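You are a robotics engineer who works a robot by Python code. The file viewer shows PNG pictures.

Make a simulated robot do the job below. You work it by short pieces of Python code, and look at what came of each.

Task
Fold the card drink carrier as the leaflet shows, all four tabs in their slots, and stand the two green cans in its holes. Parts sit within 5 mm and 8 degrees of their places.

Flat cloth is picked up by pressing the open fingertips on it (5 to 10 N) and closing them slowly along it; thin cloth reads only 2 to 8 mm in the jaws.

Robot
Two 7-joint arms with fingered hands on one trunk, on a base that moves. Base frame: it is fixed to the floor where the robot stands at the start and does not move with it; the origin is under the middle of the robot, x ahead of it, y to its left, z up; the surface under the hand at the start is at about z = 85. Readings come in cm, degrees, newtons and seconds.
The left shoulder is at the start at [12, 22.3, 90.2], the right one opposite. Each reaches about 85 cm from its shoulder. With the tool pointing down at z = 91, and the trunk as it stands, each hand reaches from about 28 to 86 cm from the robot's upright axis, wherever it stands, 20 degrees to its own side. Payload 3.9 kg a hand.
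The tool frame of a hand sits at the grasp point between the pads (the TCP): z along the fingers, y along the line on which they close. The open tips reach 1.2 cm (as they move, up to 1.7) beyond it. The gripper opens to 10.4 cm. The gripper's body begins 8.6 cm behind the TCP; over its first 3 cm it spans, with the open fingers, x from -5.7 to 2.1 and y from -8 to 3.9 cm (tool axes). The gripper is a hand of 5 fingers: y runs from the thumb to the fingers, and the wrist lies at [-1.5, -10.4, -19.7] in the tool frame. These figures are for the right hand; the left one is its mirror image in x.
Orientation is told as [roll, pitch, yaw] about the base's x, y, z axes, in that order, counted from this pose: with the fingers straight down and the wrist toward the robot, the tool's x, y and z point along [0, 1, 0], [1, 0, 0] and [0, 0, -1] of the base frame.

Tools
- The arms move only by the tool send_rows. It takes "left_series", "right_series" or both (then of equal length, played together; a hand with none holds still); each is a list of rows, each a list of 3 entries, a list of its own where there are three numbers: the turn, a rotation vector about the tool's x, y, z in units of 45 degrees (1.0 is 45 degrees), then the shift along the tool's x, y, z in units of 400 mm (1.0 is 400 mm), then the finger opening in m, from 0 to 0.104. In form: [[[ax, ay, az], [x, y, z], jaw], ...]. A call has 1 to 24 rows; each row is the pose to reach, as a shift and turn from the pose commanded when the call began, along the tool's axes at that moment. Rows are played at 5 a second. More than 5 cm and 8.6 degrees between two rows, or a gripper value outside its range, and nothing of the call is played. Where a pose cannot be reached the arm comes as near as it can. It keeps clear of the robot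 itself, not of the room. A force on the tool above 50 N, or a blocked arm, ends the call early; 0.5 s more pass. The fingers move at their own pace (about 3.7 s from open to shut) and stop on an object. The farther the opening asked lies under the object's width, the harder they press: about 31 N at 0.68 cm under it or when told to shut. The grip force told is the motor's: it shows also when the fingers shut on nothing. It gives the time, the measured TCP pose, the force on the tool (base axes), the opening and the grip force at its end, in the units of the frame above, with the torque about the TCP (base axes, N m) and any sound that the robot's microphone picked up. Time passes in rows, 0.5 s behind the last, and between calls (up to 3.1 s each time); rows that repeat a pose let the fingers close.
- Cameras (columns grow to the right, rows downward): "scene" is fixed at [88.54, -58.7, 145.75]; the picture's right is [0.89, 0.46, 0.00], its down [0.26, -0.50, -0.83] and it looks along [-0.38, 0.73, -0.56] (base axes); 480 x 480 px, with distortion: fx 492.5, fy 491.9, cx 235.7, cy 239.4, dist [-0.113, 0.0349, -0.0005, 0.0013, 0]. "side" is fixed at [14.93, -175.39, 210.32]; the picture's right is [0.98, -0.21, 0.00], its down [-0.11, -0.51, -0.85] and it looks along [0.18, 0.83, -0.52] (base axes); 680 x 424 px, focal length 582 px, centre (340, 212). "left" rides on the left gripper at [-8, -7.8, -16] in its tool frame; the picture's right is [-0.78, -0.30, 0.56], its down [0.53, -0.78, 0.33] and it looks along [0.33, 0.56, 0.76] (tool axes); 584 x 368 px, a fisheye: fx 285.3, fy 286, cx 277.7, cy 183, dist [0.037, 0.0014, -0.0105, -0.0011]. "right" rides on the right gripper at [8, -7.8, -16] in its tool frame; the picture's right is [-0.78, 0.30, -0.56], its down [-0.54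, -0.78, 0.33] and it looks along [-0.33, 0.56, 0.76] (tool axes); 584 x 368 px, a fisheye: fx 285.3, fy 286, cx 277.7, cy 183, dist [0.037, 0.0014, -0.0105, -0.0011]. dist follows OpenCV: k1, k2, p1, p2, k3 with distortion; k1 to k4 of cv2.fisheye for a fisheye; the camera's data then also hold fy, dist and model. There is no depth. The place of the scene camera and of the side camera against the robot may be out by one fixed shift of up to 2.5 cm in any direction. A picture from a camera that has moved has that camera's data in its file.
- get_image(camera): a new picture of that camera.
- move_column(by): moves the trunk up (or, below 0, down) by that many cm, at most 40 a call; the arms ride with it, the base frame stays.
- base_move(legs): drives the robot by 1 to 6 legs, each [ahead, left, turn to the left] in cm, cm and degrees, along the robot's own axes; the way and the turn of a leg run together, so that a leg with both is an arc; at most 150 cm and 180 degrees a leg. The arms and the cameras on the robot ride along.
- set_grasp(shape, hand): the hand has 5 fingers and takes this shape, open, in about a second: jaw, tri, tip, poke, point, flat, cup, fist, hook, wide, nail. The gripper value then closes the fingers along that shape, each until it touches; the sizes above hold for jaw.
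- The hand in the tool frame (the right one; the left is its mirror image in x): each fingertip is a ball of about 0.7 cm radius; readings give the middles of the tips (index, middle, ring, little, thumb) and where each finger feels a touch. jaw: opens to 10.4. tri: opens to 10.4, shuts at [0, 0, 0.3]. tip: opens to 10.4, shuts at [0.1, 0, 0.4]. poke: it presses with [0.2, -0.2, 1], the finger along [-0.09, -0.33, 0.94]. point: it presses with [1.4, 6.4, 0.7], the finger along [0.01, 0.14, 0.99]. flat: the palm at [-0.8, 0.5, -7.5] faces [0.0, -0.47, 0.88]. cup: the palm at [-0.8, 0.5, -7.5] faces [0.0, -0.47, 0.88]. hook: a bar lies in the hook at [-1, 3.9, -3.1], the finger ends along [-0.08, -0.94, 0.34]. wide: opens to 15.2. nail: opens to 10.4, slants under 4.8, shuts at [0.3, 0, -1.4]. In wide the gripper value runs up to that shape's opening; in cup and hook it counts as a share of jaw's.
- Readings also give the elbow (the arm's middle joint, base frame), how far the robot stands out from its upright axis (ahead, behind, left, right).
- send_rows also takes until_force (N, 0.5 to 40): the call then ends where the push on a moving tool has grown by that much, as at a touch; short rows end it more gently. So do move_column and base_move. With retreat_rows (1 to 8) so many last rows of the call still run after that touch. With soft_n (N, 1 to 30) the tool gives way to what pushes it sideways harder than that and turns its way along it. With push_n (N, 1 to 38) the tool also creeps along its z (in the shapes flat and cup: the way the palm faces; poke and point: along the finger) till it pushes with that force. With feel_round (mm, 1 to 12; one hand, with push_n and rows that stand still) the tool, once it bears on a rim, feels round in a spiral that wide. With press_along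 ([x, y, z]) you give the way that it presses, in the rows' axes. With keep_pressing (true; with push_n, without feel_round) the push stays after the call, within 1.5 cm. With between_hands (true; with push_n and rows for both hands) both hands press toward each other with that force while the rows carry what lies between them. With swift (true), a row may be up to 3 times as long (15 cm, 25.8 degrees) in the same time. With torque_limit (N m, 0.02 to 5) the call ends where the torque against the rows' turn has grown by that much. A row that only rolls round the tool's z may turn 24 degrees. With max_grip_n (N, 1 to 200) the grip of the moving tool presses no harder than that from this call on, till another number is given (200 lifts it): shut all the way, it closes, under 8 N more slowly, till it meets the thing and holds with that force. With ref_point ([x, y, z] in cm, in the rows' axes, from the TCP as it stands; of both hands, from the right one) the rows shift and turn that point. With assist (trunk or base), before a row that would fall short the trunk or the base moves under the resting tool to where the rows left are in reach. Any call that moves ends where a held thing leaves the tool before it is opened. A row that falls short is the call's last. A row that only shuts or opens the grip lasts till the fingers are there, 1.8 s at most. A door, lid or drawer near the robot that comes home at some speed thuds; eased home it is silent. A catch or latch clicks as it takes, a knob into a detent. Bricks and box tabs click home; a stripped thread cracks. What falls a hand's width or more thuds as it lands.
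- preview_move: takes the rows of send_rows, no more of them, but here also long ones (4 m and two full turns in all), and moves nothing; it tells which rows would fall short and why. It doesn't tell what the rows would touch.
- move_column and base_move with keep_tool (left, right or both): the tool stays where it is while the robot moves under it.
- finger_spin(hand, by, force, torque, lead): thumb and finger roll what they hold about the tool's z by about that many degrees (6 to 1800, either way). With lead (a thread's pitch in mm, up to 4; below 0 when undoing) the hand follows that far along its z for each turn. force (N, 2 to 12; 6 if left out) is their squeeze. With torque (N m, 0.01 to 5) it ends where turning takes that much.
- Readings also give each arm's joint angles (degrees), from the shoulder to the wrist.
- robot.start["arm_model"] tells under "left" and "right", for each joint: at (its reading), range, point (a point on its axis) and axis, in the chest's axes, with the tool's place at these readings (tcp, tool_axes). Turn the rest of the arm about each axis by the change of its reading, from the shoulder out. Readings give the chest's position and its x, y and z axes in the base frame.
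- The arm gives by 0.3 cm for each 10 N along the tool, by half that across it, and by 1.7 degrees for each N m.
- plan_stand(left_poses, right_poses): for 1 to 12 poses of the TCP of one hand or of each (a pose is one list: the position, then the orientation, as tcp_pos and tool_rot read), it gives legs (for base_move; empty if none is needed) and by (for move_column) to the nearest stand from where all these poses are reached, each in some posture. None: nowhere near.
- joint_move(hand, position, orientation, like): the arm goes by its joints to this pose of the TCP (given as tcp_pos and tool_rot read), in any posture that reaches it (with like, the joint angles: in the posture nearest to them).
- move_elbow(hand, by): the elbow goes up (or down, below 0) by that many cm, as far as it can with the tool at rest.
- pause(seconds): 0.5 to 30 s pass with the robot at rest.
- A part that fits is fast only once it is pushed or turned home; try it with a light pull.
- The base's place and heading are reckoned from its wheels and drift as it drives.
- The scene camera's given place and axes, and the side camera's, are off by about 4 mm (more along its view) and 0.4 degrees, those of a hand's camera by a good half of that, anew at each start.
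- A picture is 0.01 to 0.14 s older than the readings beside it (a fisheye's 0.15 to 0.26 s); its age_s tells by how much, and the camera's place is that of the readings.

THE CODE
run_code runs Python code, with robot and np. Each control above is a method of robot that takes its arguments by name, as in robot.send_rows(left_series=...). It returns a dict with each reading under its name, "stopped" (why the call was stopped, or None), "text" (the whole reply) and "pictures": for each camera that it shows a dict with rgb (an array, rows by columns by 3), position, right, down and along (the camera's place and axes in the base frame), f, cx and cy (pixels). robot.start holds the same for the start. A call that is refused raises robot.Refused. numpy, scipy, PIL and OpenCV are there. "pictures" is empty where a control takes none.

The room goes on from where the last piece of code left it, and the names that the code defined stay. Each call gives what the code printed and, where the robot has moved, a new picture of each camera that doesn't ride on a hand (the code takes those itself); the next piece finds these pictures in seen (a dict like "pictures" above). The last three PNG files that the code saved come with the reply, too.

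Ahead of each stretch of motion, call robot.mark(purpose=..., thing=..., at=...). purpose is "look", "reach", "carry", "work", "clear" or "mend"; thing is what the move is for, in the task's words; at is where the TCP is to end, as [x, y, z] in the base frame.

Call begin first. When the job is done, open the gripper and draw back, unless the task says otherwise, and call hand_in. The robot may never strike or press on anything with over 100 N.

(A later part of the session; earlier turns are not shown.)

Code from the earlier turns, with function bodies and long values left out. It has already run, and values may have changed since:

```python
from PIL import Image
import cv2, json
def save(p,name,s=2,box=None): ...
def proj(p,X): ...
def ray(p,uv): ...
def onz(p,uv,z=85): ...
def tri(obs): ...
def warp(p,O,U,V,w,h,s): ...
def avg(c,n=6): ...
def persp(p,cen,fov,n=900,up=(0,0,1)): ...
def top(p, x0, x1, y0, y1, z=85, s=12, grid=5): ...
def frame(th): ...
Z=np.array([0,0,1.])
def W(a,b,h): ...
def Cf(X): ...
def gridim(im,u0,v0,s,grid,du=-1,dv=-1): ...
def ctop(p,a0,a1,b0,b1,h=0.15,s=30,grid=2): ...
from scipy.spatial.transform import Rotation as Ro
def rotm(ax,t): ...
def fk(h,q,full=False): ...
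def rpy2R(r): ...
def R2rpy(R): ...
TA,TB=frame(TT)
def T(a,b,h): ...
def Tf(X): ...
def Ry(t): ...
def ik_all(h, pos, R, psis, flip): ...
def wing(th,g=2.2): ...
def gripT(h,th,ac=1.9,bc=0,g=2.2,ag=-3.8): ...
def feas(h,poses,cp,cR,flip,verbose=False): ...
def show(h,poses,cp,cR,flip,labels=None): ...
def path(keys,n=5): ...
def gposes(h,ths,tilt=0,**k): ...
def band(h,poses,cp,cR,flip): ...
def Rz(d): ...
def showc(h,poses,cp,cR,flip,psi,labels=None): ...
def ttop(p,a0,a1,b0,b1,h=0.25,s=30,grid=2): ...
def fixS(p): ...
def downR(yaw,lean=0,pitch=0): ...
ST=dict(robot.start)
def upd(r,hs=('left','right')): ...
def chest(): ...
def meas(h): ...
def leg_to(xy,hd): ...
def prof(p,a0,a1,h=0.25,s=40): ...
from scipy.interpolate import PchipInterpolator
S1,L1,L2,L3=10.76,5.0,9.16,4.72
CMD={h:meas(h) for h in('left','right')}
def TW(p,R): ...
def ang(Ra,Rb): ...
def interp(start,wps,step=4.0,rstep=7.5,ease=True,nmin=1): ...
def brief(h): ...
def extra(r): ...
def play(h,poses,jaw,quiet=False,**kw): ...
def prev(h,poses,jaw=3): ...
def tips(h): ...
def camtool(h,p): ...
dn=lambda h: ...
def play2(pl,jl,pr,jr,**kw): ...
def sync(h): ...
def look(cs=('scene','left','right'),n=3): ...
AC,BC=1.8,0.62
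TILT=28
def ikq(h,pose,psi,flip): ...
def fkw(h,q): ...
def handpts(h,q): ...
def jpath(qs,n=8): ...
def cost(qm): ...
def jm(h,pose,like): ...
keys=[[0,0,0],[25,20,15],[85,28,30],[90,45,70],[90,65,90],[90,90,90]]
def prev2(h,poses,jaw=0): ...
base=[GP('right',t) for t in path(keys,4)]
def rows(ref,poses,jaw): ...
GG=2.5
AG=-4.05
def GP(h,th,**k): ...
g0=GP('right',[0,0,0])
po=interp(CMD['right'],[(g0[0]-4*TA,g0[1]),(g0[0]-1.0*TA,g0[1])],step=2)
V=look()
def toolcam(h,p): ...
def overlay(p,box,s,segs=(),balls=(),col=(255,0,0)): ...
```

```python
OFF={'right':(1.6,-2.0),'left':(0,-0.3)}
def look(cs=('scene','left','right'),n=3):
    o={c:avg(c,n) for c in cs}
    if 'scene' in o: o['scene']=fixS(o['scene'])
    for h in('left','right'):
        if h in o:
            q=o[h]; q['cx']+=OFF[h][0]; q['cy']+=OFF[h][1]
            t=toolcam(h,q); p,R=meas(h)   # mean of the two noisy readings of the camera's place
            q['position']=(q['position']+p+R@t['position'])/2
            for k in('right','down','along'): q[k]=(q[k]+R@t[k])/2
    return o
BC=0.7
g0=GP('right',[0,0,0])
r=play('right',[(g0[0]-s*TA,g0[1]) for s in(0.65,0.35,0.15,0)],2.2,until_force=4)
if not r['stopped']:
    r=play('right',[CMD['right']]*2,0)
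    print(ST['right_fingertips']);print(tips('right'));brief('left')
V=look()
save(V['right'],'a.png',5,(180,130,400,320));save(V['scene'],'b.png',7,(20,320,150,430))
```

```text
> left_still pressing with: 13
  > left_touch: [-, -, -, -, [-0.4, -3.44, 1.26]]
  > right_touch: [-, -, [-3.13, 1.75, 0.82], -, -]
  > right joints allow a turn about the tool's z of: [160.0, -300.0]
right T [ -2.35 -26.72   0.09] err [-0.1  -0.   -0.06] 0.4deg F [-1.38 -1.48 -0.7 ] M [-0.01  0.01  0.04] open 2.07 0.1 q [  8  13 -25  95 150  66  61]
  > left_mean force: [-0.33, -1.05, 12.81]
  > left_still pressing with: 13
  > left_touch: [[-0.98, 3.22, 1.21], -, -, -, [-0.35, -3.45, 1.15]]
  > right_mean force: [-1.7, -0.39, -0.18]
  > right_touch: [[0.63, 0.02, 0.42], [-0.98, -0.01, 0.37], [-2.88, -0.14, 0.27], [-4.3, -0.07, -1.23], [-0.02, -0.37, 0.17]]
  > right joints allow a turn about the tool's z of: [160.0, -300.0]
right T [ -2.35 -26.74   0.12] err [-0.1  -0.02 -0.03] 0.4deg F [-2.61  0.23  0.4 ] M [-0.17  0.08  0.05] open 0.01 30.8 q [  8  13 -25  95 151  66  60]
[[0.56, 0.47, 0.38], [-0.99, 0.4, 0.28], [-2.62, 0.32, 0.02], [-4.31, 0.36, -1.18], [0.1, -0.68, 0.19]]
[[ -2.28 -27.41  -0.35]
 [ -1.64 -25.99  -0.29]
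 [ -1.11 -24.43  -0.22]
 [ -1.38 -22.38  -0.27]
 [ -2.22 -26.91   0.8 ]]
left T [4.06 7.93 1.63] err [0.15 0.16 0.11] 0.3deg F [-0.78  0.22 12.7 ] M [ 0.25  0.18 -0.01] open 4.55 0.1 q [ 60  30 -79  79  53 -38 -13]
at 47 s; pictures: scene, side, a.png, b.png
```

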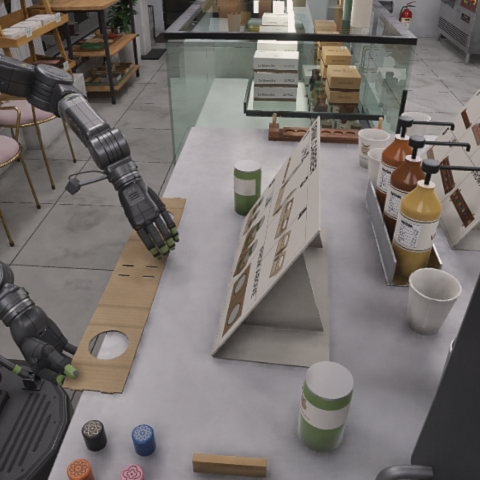

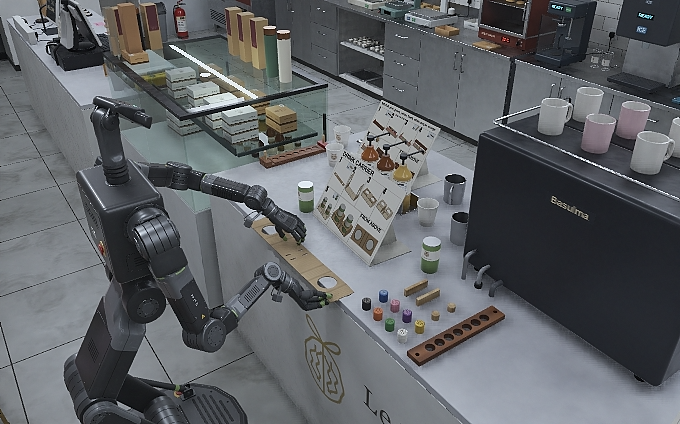

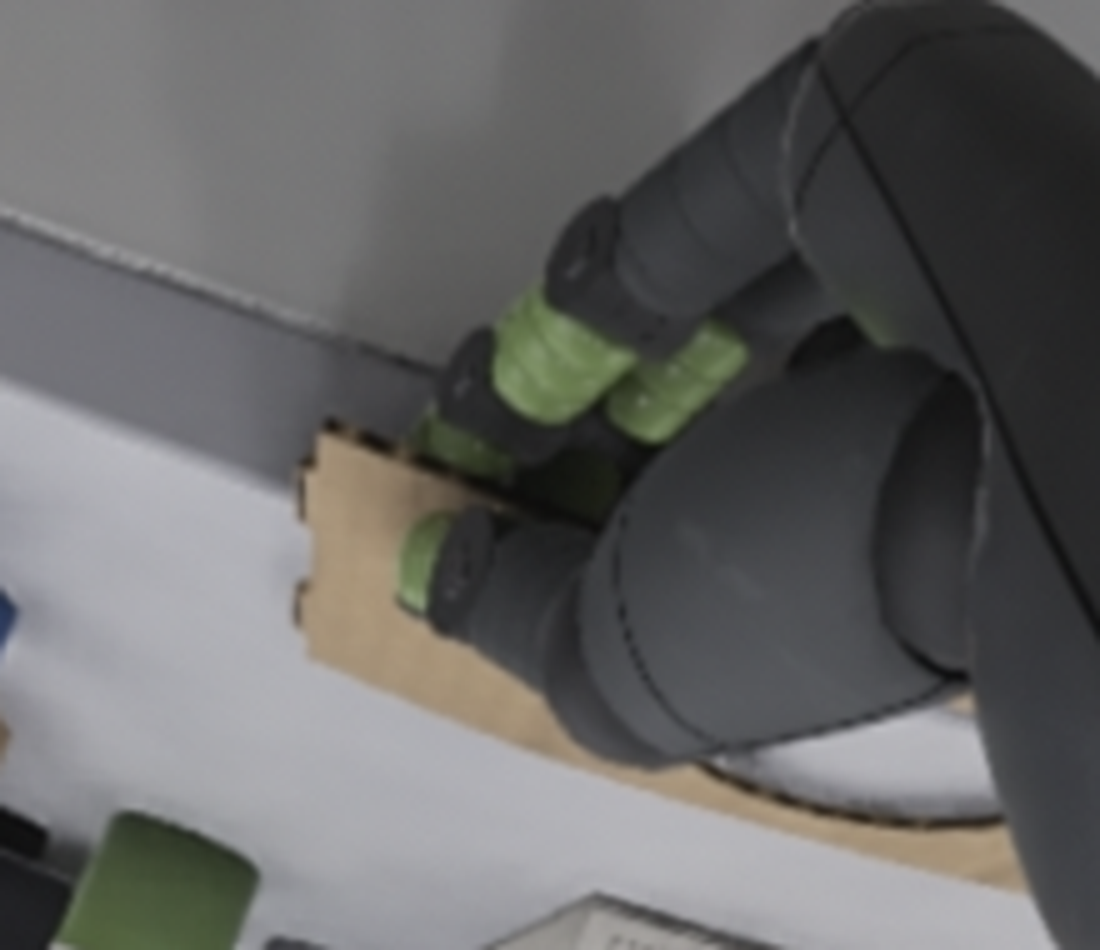

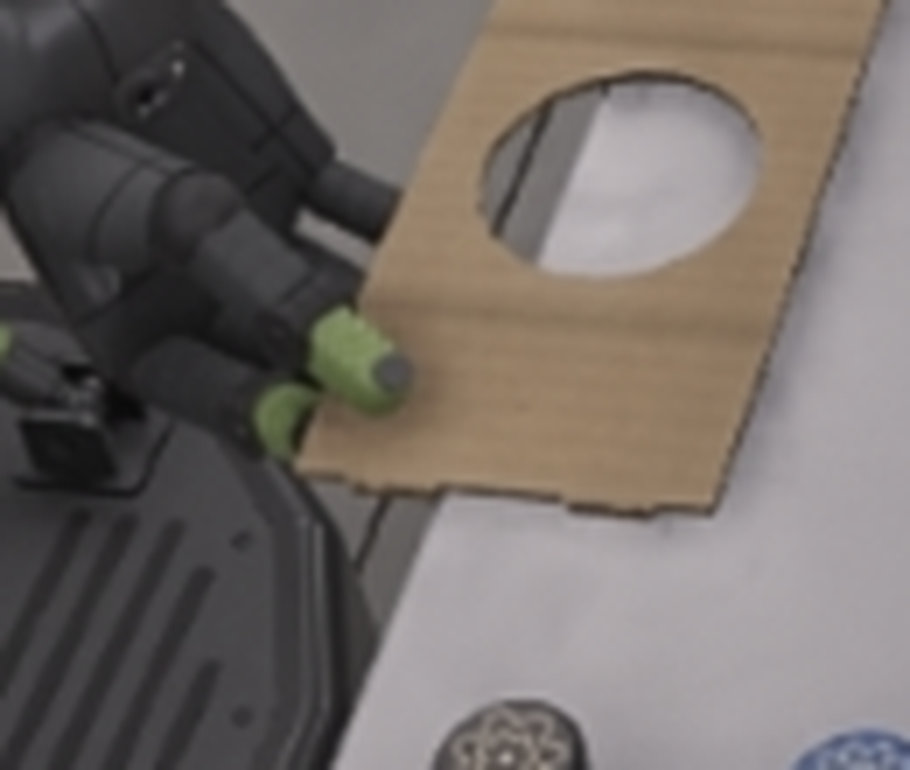

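```python
YO=0.13
def GP(h,th,**k):
    kk=dict(ac=AC,bc=BC,ag=AG,g=GG);kk.update(k); p,R=TW(*gposes(h,[th],TILT,**kk)[0]); return p+YO*R[:,1],R
def cardsegs(thR=None,thL=None,ac=None,bc=None):
    ac=AC if ac is None else ac; bc=BC if bc is None else bc
    S=[]; f=lambda a,s,sg:T(ac+a,bc+sg*s[0],s[1])
    for sg,th in((-1,thR),(1,thL)):
        for a0 in(-3.7,1.3): S.append((f(a0,(1.62,.3),sg),f(a0+2.4,(1.62,.3),sg)))
        if th is None: continue
        H1,H2,H3,G,tip,ff=wing(th); E=H3+(tip-H3)*L3/(L3+0.3)
        ch=[((0,.15),5),(H1,5),(H2,5),(H3,5),(E,4.78)]
        for (p,w),(q,w2) in zip(ch,ch[1:]):
            for e in(-1,1): S.append((f(e*w,p,sg),f(e*w2,q,sg)))
            S.append((f(-w2,q,sg),f(w2,q,sg)))
        for a0 in(-3.4,1.6): S.append((f(a0,tip,sg),f(a0+1.8,tip,sg)))
    return S
def fpath(keys,dmax=7.0):
    keys=np.array(keys,float); c=np.r_[0,np.cumsum([max(np.abs(np.cumsum(b-a)).max(),np.abs(b-a).sum()*0.9) for a,b in zip(keys,keys[1:])])]
    f=PchipInterpolator(c,keys); n=int(np.ceil(c[-1]/dmax)); return f(np.linspace(0,c[-1],n+1)[1:])
robot.mark(purpose='work',thing='right end of the card drink carrier',at=GP('right',[90,90,90])[0].tolist())
th=np.vstack([[1,0.6,0.4],fpath([[1,0.6,0.4],[25,20,15]],5)])
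r=play('right',[GP('right',t) for t in th],0); brief('left'); print(ST['right_fingertips'])
V=look()
Image.fromarray(overlay(V['scene'],(0,200,200,420),5,cardsegs(th[-1],bc=0.45))).save('a.png')
Image.fromarray(overlay(V['right'],(180,130,400,368),4,cardsegs(th[-1]))).save('b.png')
```

```text
> left_still pressing with: 13
  > left_touch: [[-0.97, 3.19, 1.16], -, -, -, [-0.42, -3.48, 1.12]]
  > right_touch: [[0.81, 0.17, 0.47], [-1.1, -0.1, 0.45], [-2.69, -0.29, 0.01], -, [-0.01, -0.32, 0.24]]
  > right joints allow a turn about the tool's z of: [230.0, -230.0]
right T [ -2.11 -22.58  10.88] err [ 0.14 -0.15  0.04] 0.3deg F [ 0.79 -2.5   1.7 ] M [ 0.03  0.04 -0.06] open 0.01 30.9 q [ 17  12 -45  84 108  86  43]
left T [4.1  7.94 1.6 ] err [0.2  0.17 0.08] 0.3deg F [-1.21 -0.04 12.1 ] M [ 0.25  0.15 -0.07] open 4.66 0.1 q [ 60  30 -79  79  53 -38 -13]
[[0.65, 0.52, 0.33], [-1.14, 0.39, 0.31], [-2.82, 0.2, 0.03], [-4.19, 0.04, -1.28], [0.08, -0.71, 0.16]]
at 51 s; pictures: scene, side, a.png, b.png
```

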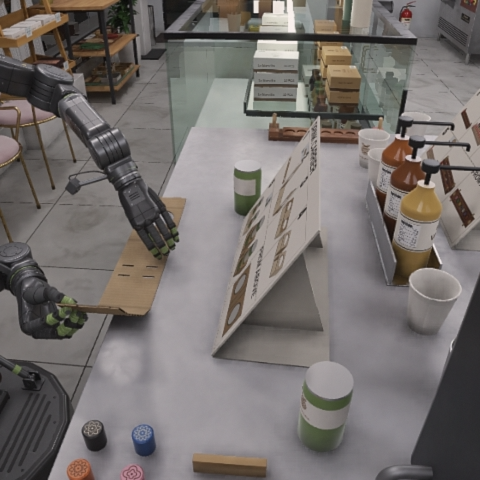

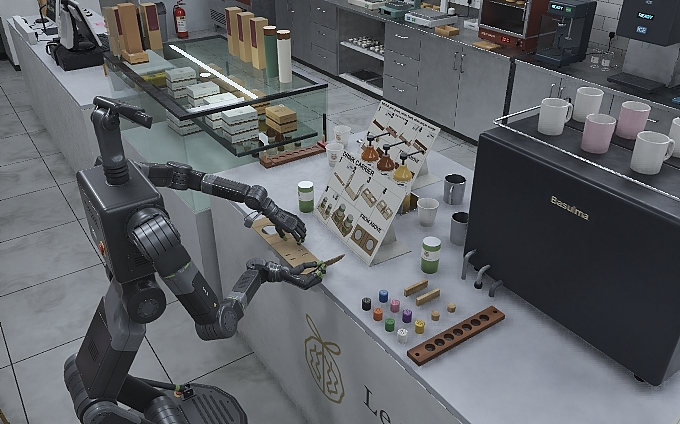

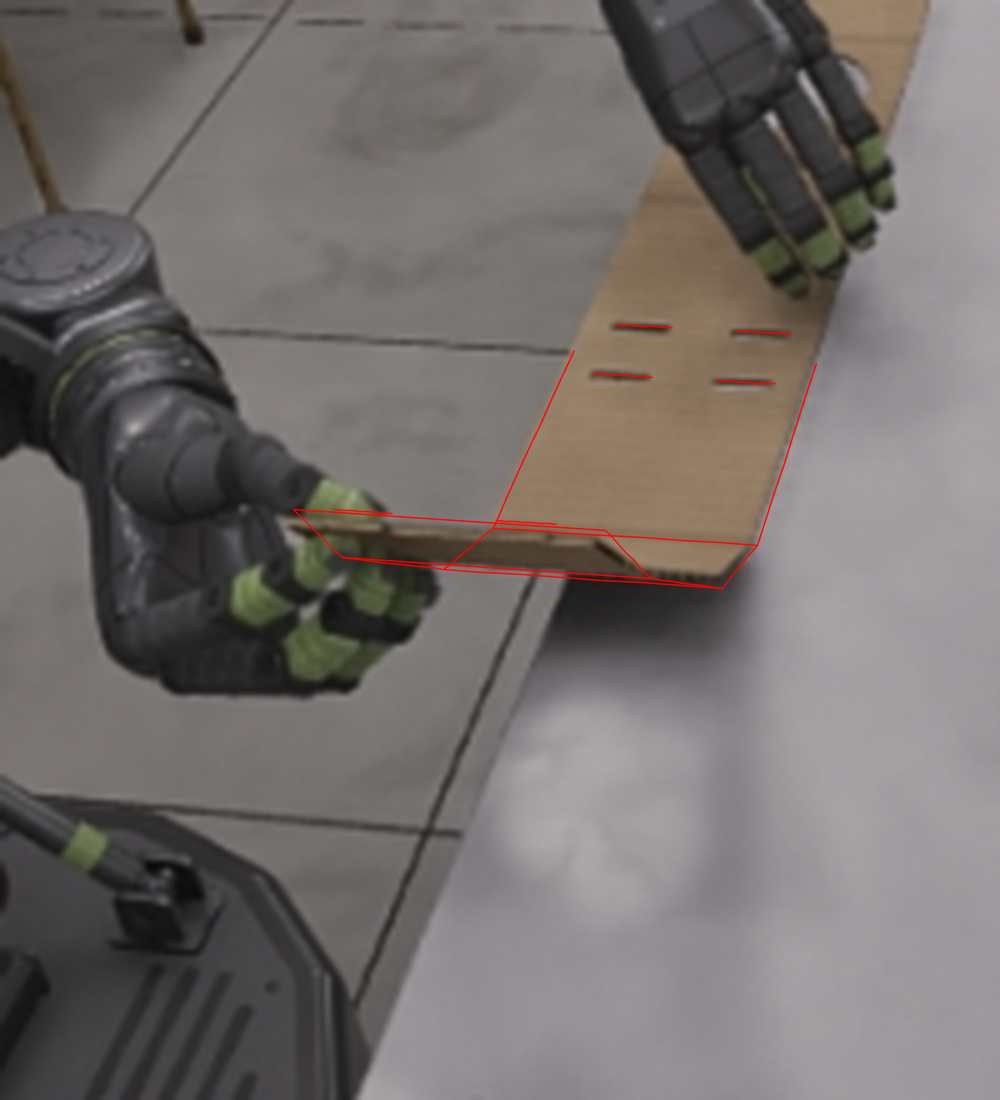

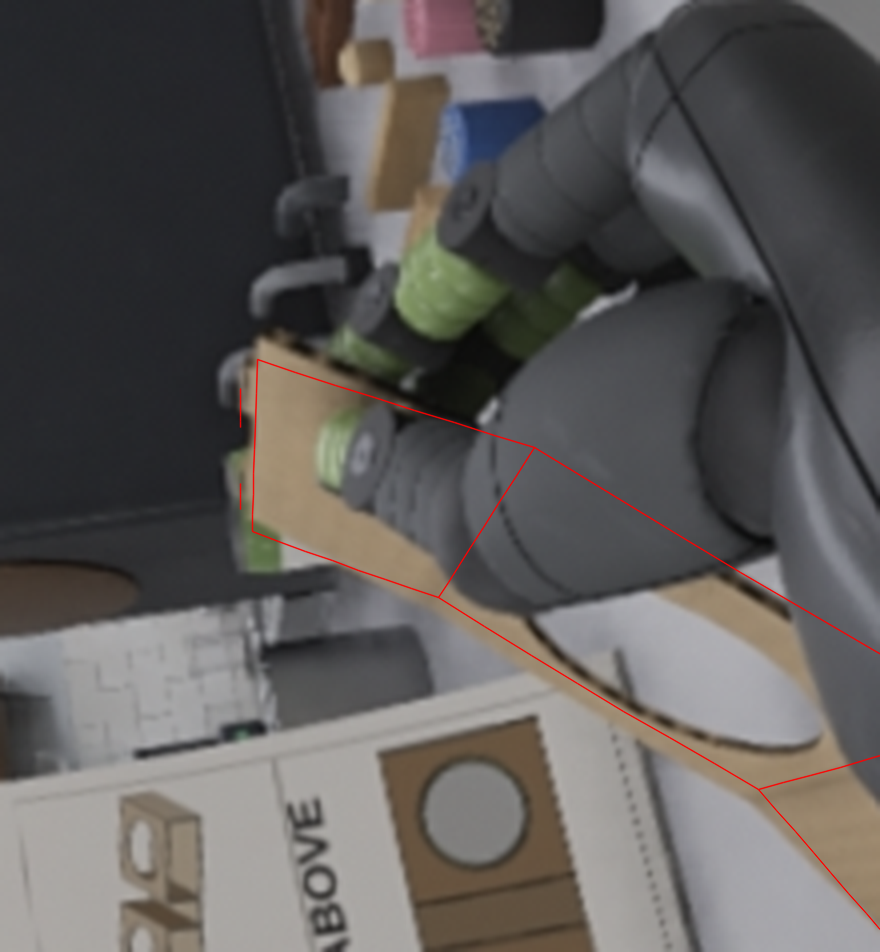

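```python
def GP(h,th,lag=0,**k):
    kk=dict(ac=AC,bc=BC,ag=AG,g=GG);kk.update(k); p,R=TW(*gposes(h,[th],TILT,**kk)[0])
    R=rotm(TA,np.radians(-lag if h=='right' else lag))@R
    return p+YO*R[:,1],R
print(ang(GP('right',[25,20,15],5)[1],GP('right',[25,20,20])[1]))
th=fpath([[25,20,15],[88,30,28]],6); lag=np.minimum(np.arange(1,len(th)+1)*1.0,6)
r=play('right',[GP('right',t,l) for t,l in zip(th,lag)],0); brief('left'); print(ST['right_fingertips'])
V=look()
Image.fromarray(overlay(V['scene'],(20,170,220,370),5,cardsegs(th[-1],ac=1.72,bc=0.45))).save('a.png')
Image.fromarray(overlay(V['right'],(140,130,400,368),4,cardsegs(th[-1]))).save('b.png')
Image.fromarray(overlay(V['left'],(100,0,460,300),3,cardsegs(th[-1]))).save('c.png')
```

```text
4.633297517767146e-15
  > left_still pressing with: 13
  > left_touch: [[-0.98, 3.07, 1.18], -, -, -, [-0.39, -3.48, 1.27]]
  > right_touch: [[0.6, 0.26, 0.47], [-1.05, -0.13, 0.43], [-2.59, -0.4, -0.01], -, [-0.01, -0.22, 0.18]]
  > right joints allow a turn about the tool's z of: [130.0, -340.0]
right T [-2.29 -3.88 14.77] err [-0.04  0.04  0.02] 0.3deg F [1.88 0.08 0.  ] M [ 0.11 -0.06 -0.05] open 0.01 31.0 q [ 30  17 -72  70  69  80  -9]
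left T [4.12 7.94 1.65] err [0.22 0.17 0.13] 0.2deg F [-2.03 -0.45 12.5 ] M [0.39 0.21 0.08] open 4.61 0.0 q [ 60  30 -79  79  53 -38 -13]
[[0.6, 0.43, 0.52], [-1.07, 0.35, 0.38], [-2.72, 0.19, -0.05], [-4.19, 0.04, -1.28], [0.01, -0.74, 0.16]]
at 54 s; pictures: scene, side, a.png, b.png, c.png
```

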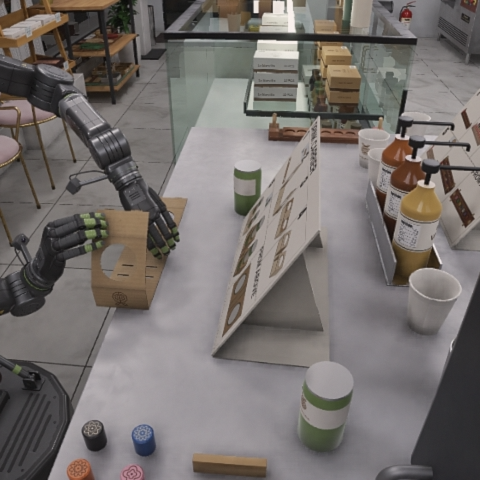

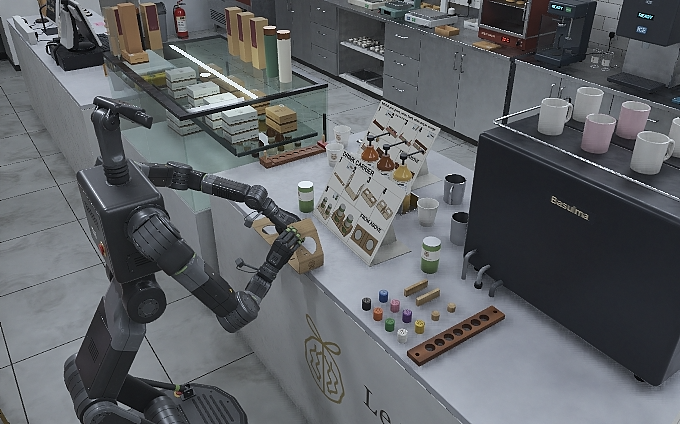

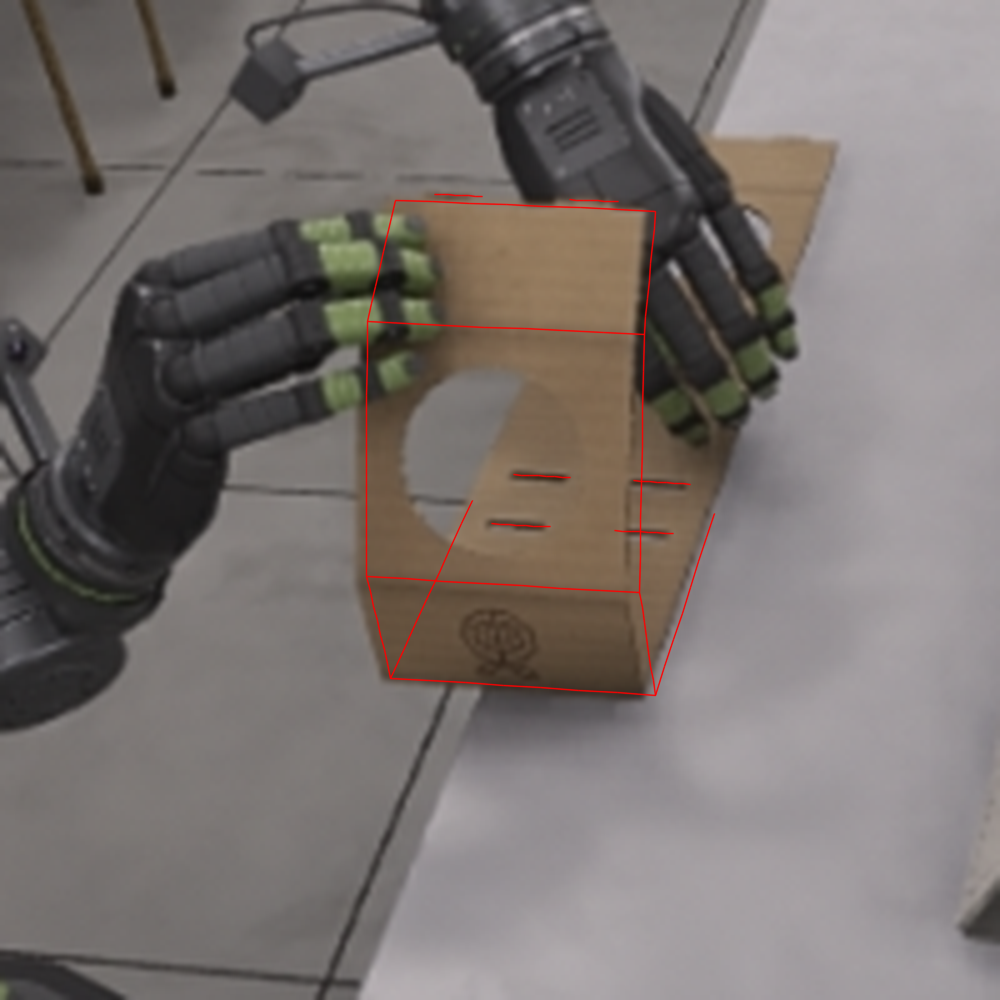

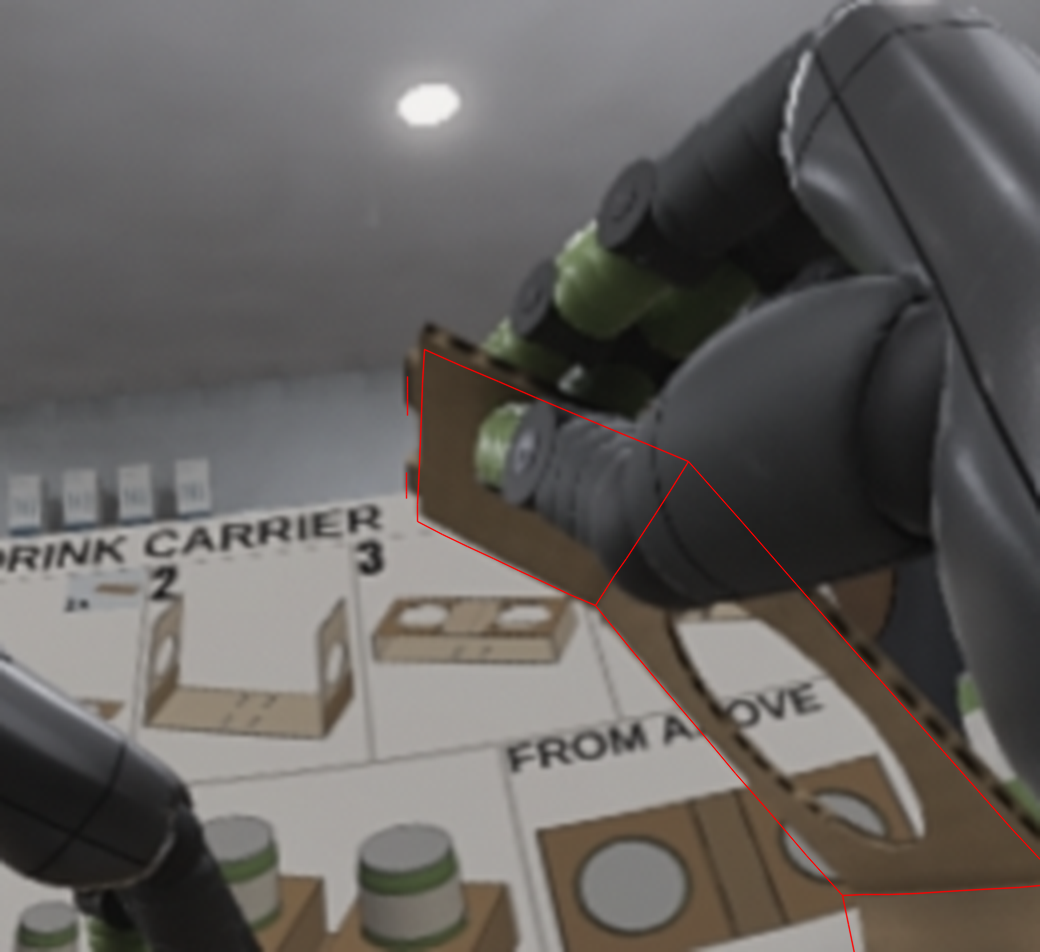

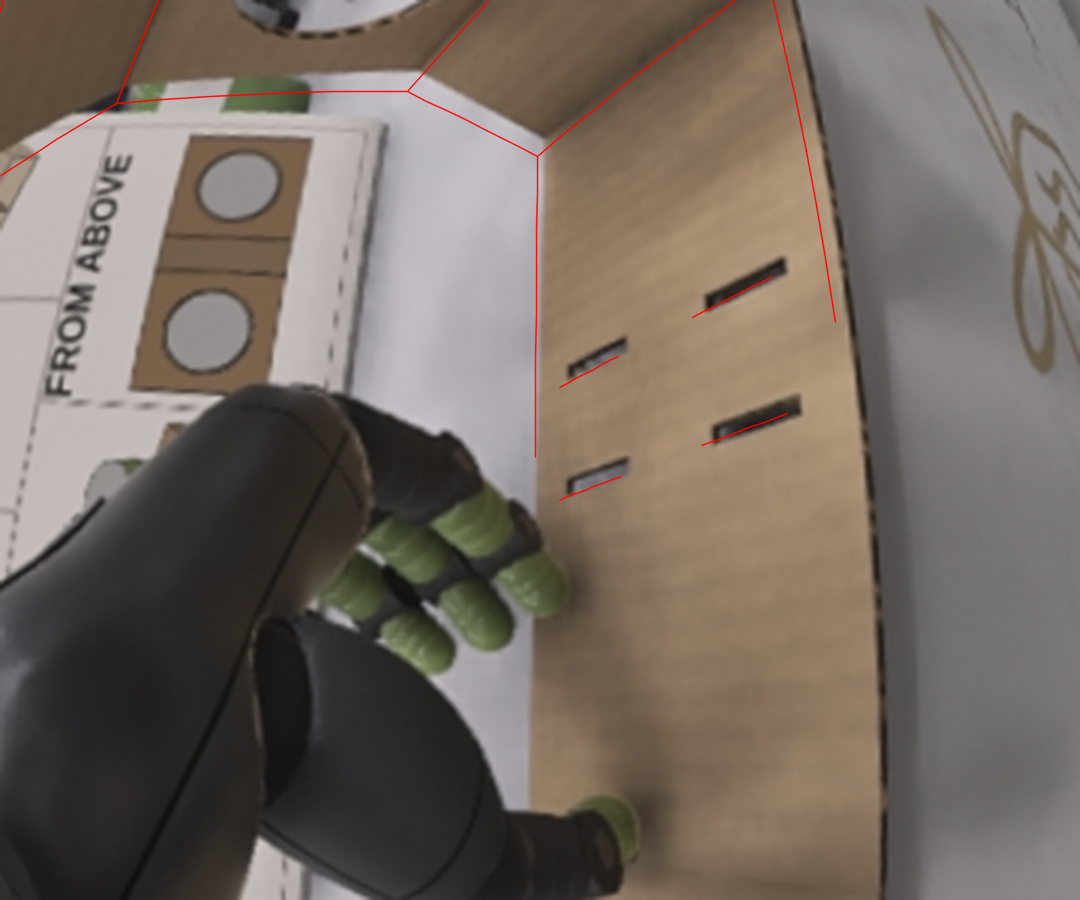

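```python
th=fpath([[88,30,28],[91,33,65],[96,42,96],[97,60,97],[95,76,96]],6.5); lag=np.minimum(6+np.arange(1,len(th)+1)*0.5,10)
print(len(th),np.array([wing(t)[4] for t in th]).T)
po=[GP('right',t,l) for t,l in zip(th,lag)]
t=prev2('right',po+[GP('right',[92,84,94],12),GP('right',[90,90,90],14)]); print(t)
if 'every' in t:
    r=play('right',po,0); brief('left'); print(ST['right_fingertips'])
    V=look()
    Image.fromarray(overlay(V['scene'],(20,170,220,370),5,cardsegs(th[-1],ac=1.72,bc=0.45))).save('a.png')
    Image.fromarray(overlay(V['right'],(140,130,400,368),4,cardsegs(th[-1]))).save('b.png')
    Image.fromarray(overlay(V['left'],(100,0,460,300),3,cardsegs(th[-1]))).save('c.png')
```

```text
20 [[ 2.1   1.74  1.42  1.14  0.91  0.72  0.58  0.48  0.42  0.42  0.46  0.5   0.53  0.49  0.36  0.26  0.3   0.46  0.7   1.01]
 [15.54 14.98 14.39 13.78 13.14 12.51 11.88 11.2  10.47  9.72  9.01  8.34  7.75  7.22  6.48  5.33  4.14  3.18  2.33  1.55]]
every row is in reach
  > left_still pressing with: 13
  > left_touch: [[-0.96, 3.07, 1.16], -, -, -, [-0.27, -3.6, 1.24]]
  > right_touch: [[0.68, 0.12, 0.53], [-1.16, 0.04, 0.42], [-2.63, -0.26, 0.12], -, [-0.05, -0.18, 0.19]]
  > right joints allow a turn about the tool's z of: [160.0, 0.0]
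right T [-2.33 -0.27  3.92] err [-0.08  0.04 -0.13] 0.2deg F [1.68 0.38 0.3 ] M [0.02 0.   0.03] open 0.01 21.8 q [  76   24 -120  100  163   40 -149]
left T [4.12 7.96 1.59] err [0.22 0.19 0.07] 0.3deg F [-2.42 -0.07 14.1 ] M [ 0.21  0.16 -0.02] open 4.48 0.0 q [ 59  30 -79  79  53 -38 -13]
[[0.6, 0.43, 0.52], [-1.1, 0.52, 0.39], [-2.83, 0.29, 0.0], [-4.19, 0.04, -1.28], [-0.13, -0.74, 0.22]]
at 59 s; pictures: scene, side, a.png, b.png, c.png
```

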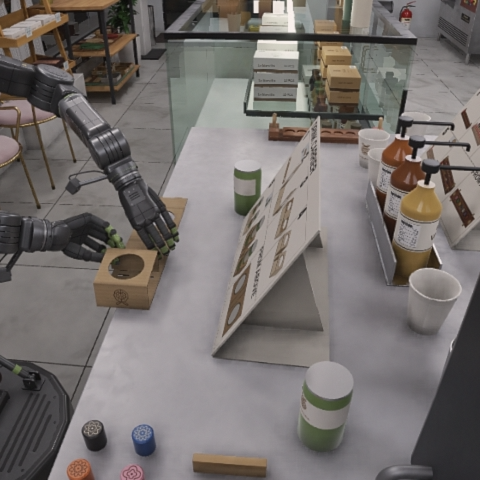

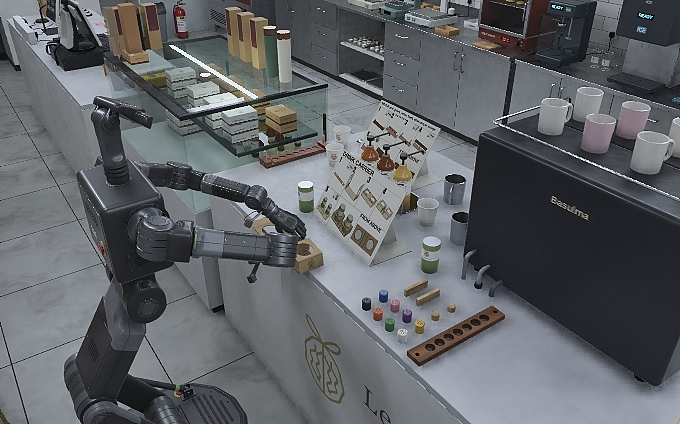

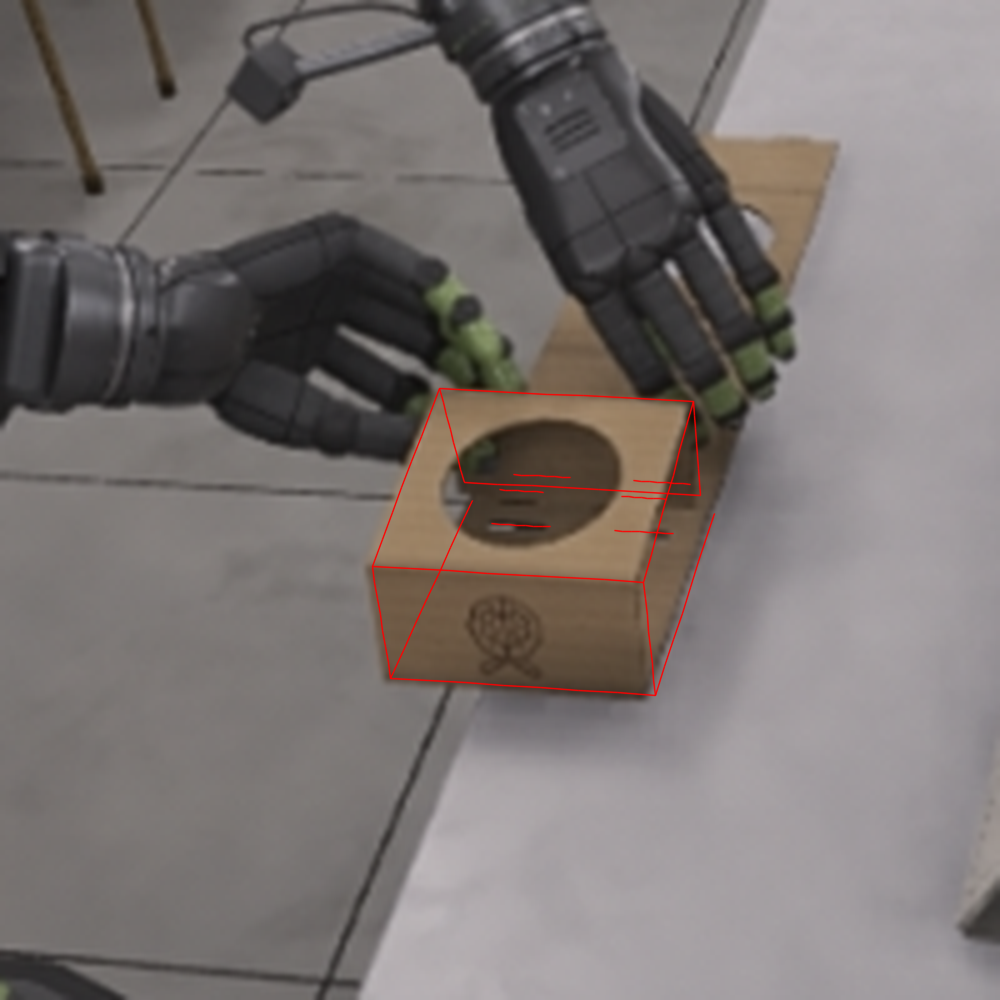

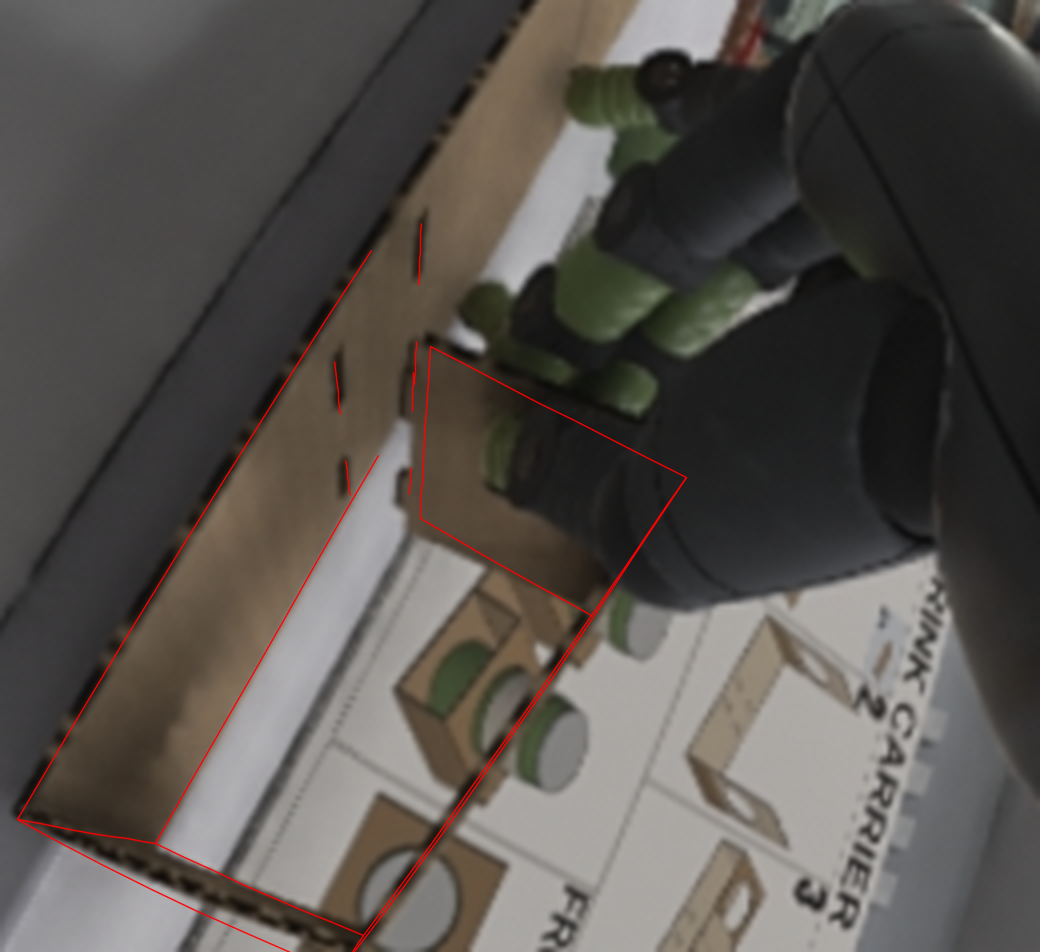

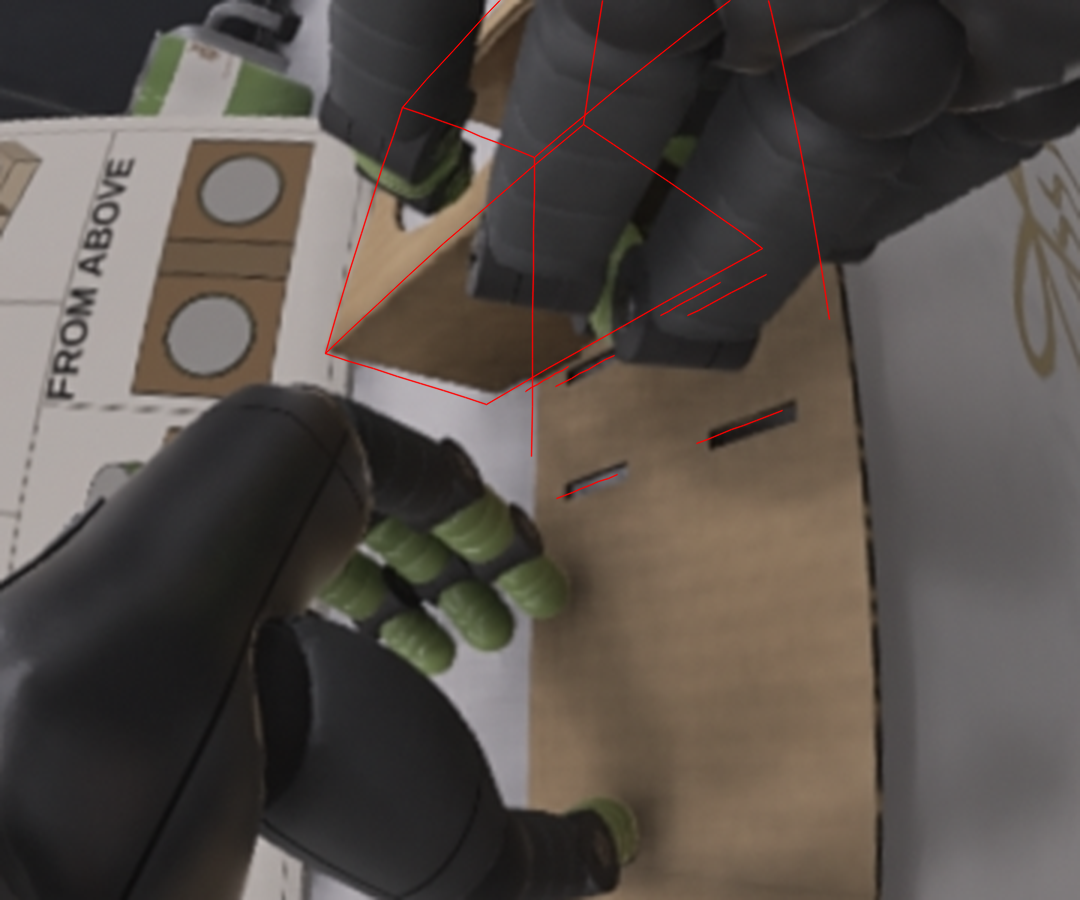

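```python
def front(p,a,b0,b1,h0,h1,s=100,grid=0.5,gain=1.8):
    im=warp(p,T(a,b1,h1),-TB,-Z,b1-b0,h1-h0,s).astype(float)
    im=np.clip(im*gain,0,255).astype(np.uint8).copy()
    return gridim(im,b1,h1,s,grid) if grid else im
V=look(n=6)
Image.fromarray(np.hstack([front(V['right'],AC-2.5,-3.5,3.5,-1,5),front(V['right'],AC+2.5,-3.5,3.5,-1,5)])).save('a.png')
Image.fromarray(front(V['right'],AC-5,-12,4,-1,8,80,1)).save('b.png')
print(Tf(V['right']['position']))
```

```text
[-20.16  -7.91   5.29]
at 59 s; pictures: a.png, b.png
```

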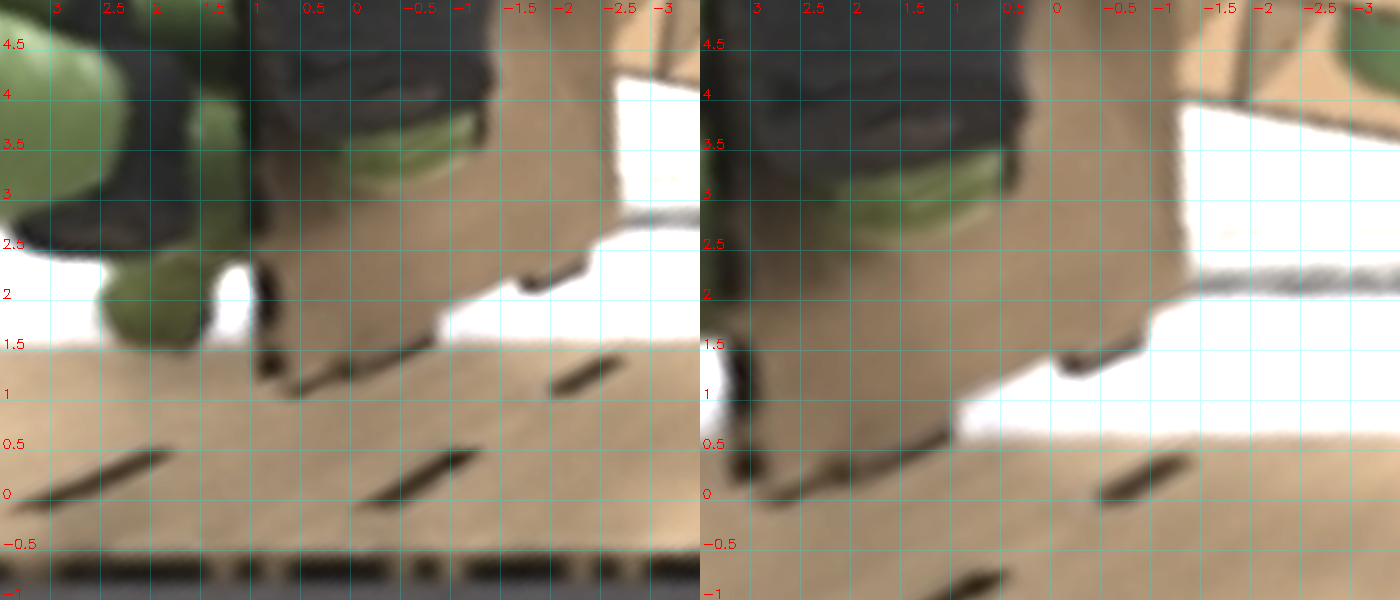

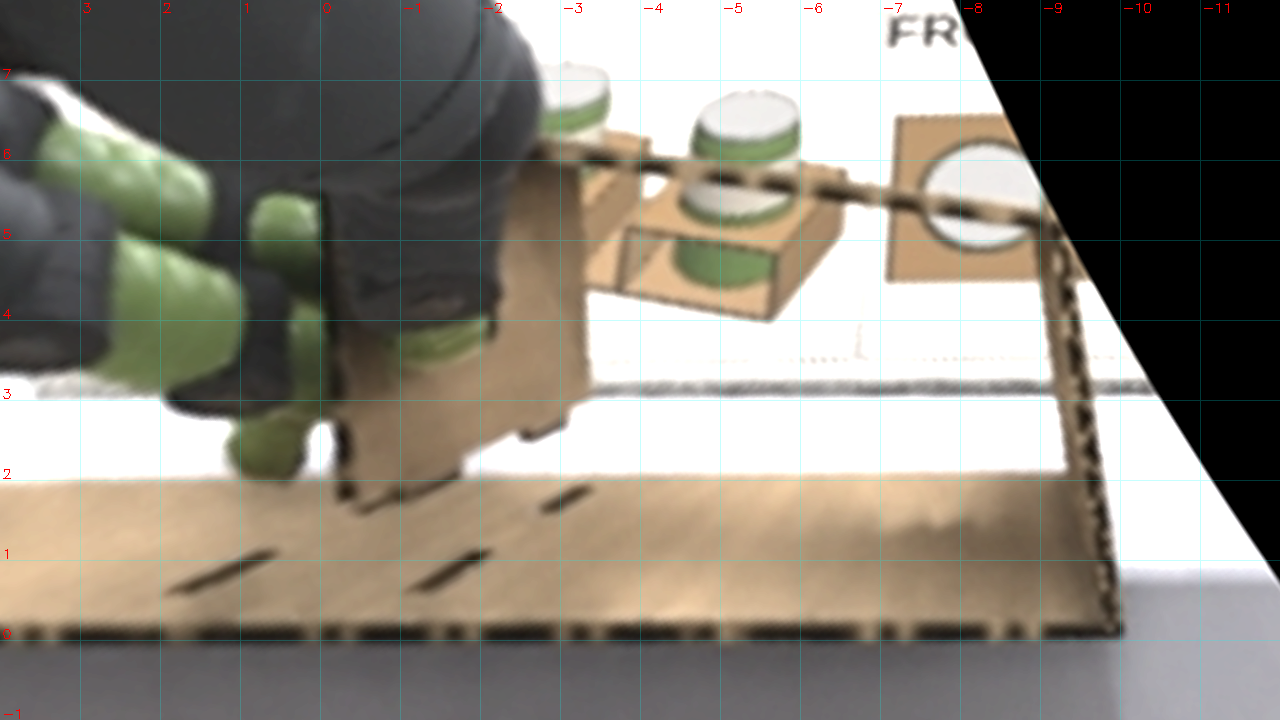

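```python
p,R=CMD['right']
po=[(p-0.4*min(1,s*1.2)*TB-0.95*s*Z,R) for s in(0.3,0.65,0.9,1)]
r=play('right',po,0); brief('left')
def tabview(h='right'):
    global V
    V=look(n=5); b0,b1=(-3.5,3.5) if h=='right' else(-2,5)
    Image.fromarray(np.hstack([front(V[h],AC-2.5,b0,b1,-1,4),front(V[h],AC+2.5,b0,b1,-1,4)])).save('a.png')
    Image.fromarray(front(V[h],AC-5,*((-12,4) if h=='right' else(-3,13)),-1,8,80,1)).save('b.png')
tabview(); save(V['scene'],'c.png',10,(85,235,175,315))
```

```text
> left_still pressing with: 13
  > left_touch: [-, -, -, -, [-0.27, -3.45, 1.23]]
  > right_touch: [[0.64, 0.06, 0.57], [-1.09, -0.09, 0.34], [-2.74, -0.18, 0.19], -, [-0.06, -0.21, 0.13]]
  > right joints allow a turn about the tool's z of: [160.0, 0.0]
right T [-2.23 -0.74  3.02] err [ 0.02 -0.02 -0.08] 0.2deg F [-0.23  0.75 -0.2 ] M [ 0.06 -0.02  0.03] open 0.01 21.6 q [  75   25 -120   98  161   40 -148]
left T [4.12 8.01 1.57] err [0.22 0.24 0.05] 0.3deg F [-3.07 -0.34 14.7 ] M [0.43 0.22 0.07] open 4.57 0.0 q [ 60  30 -79  79  53 -38 -13]
at 60 s; pictures: scene, side, a.png, b.png, c.png
```

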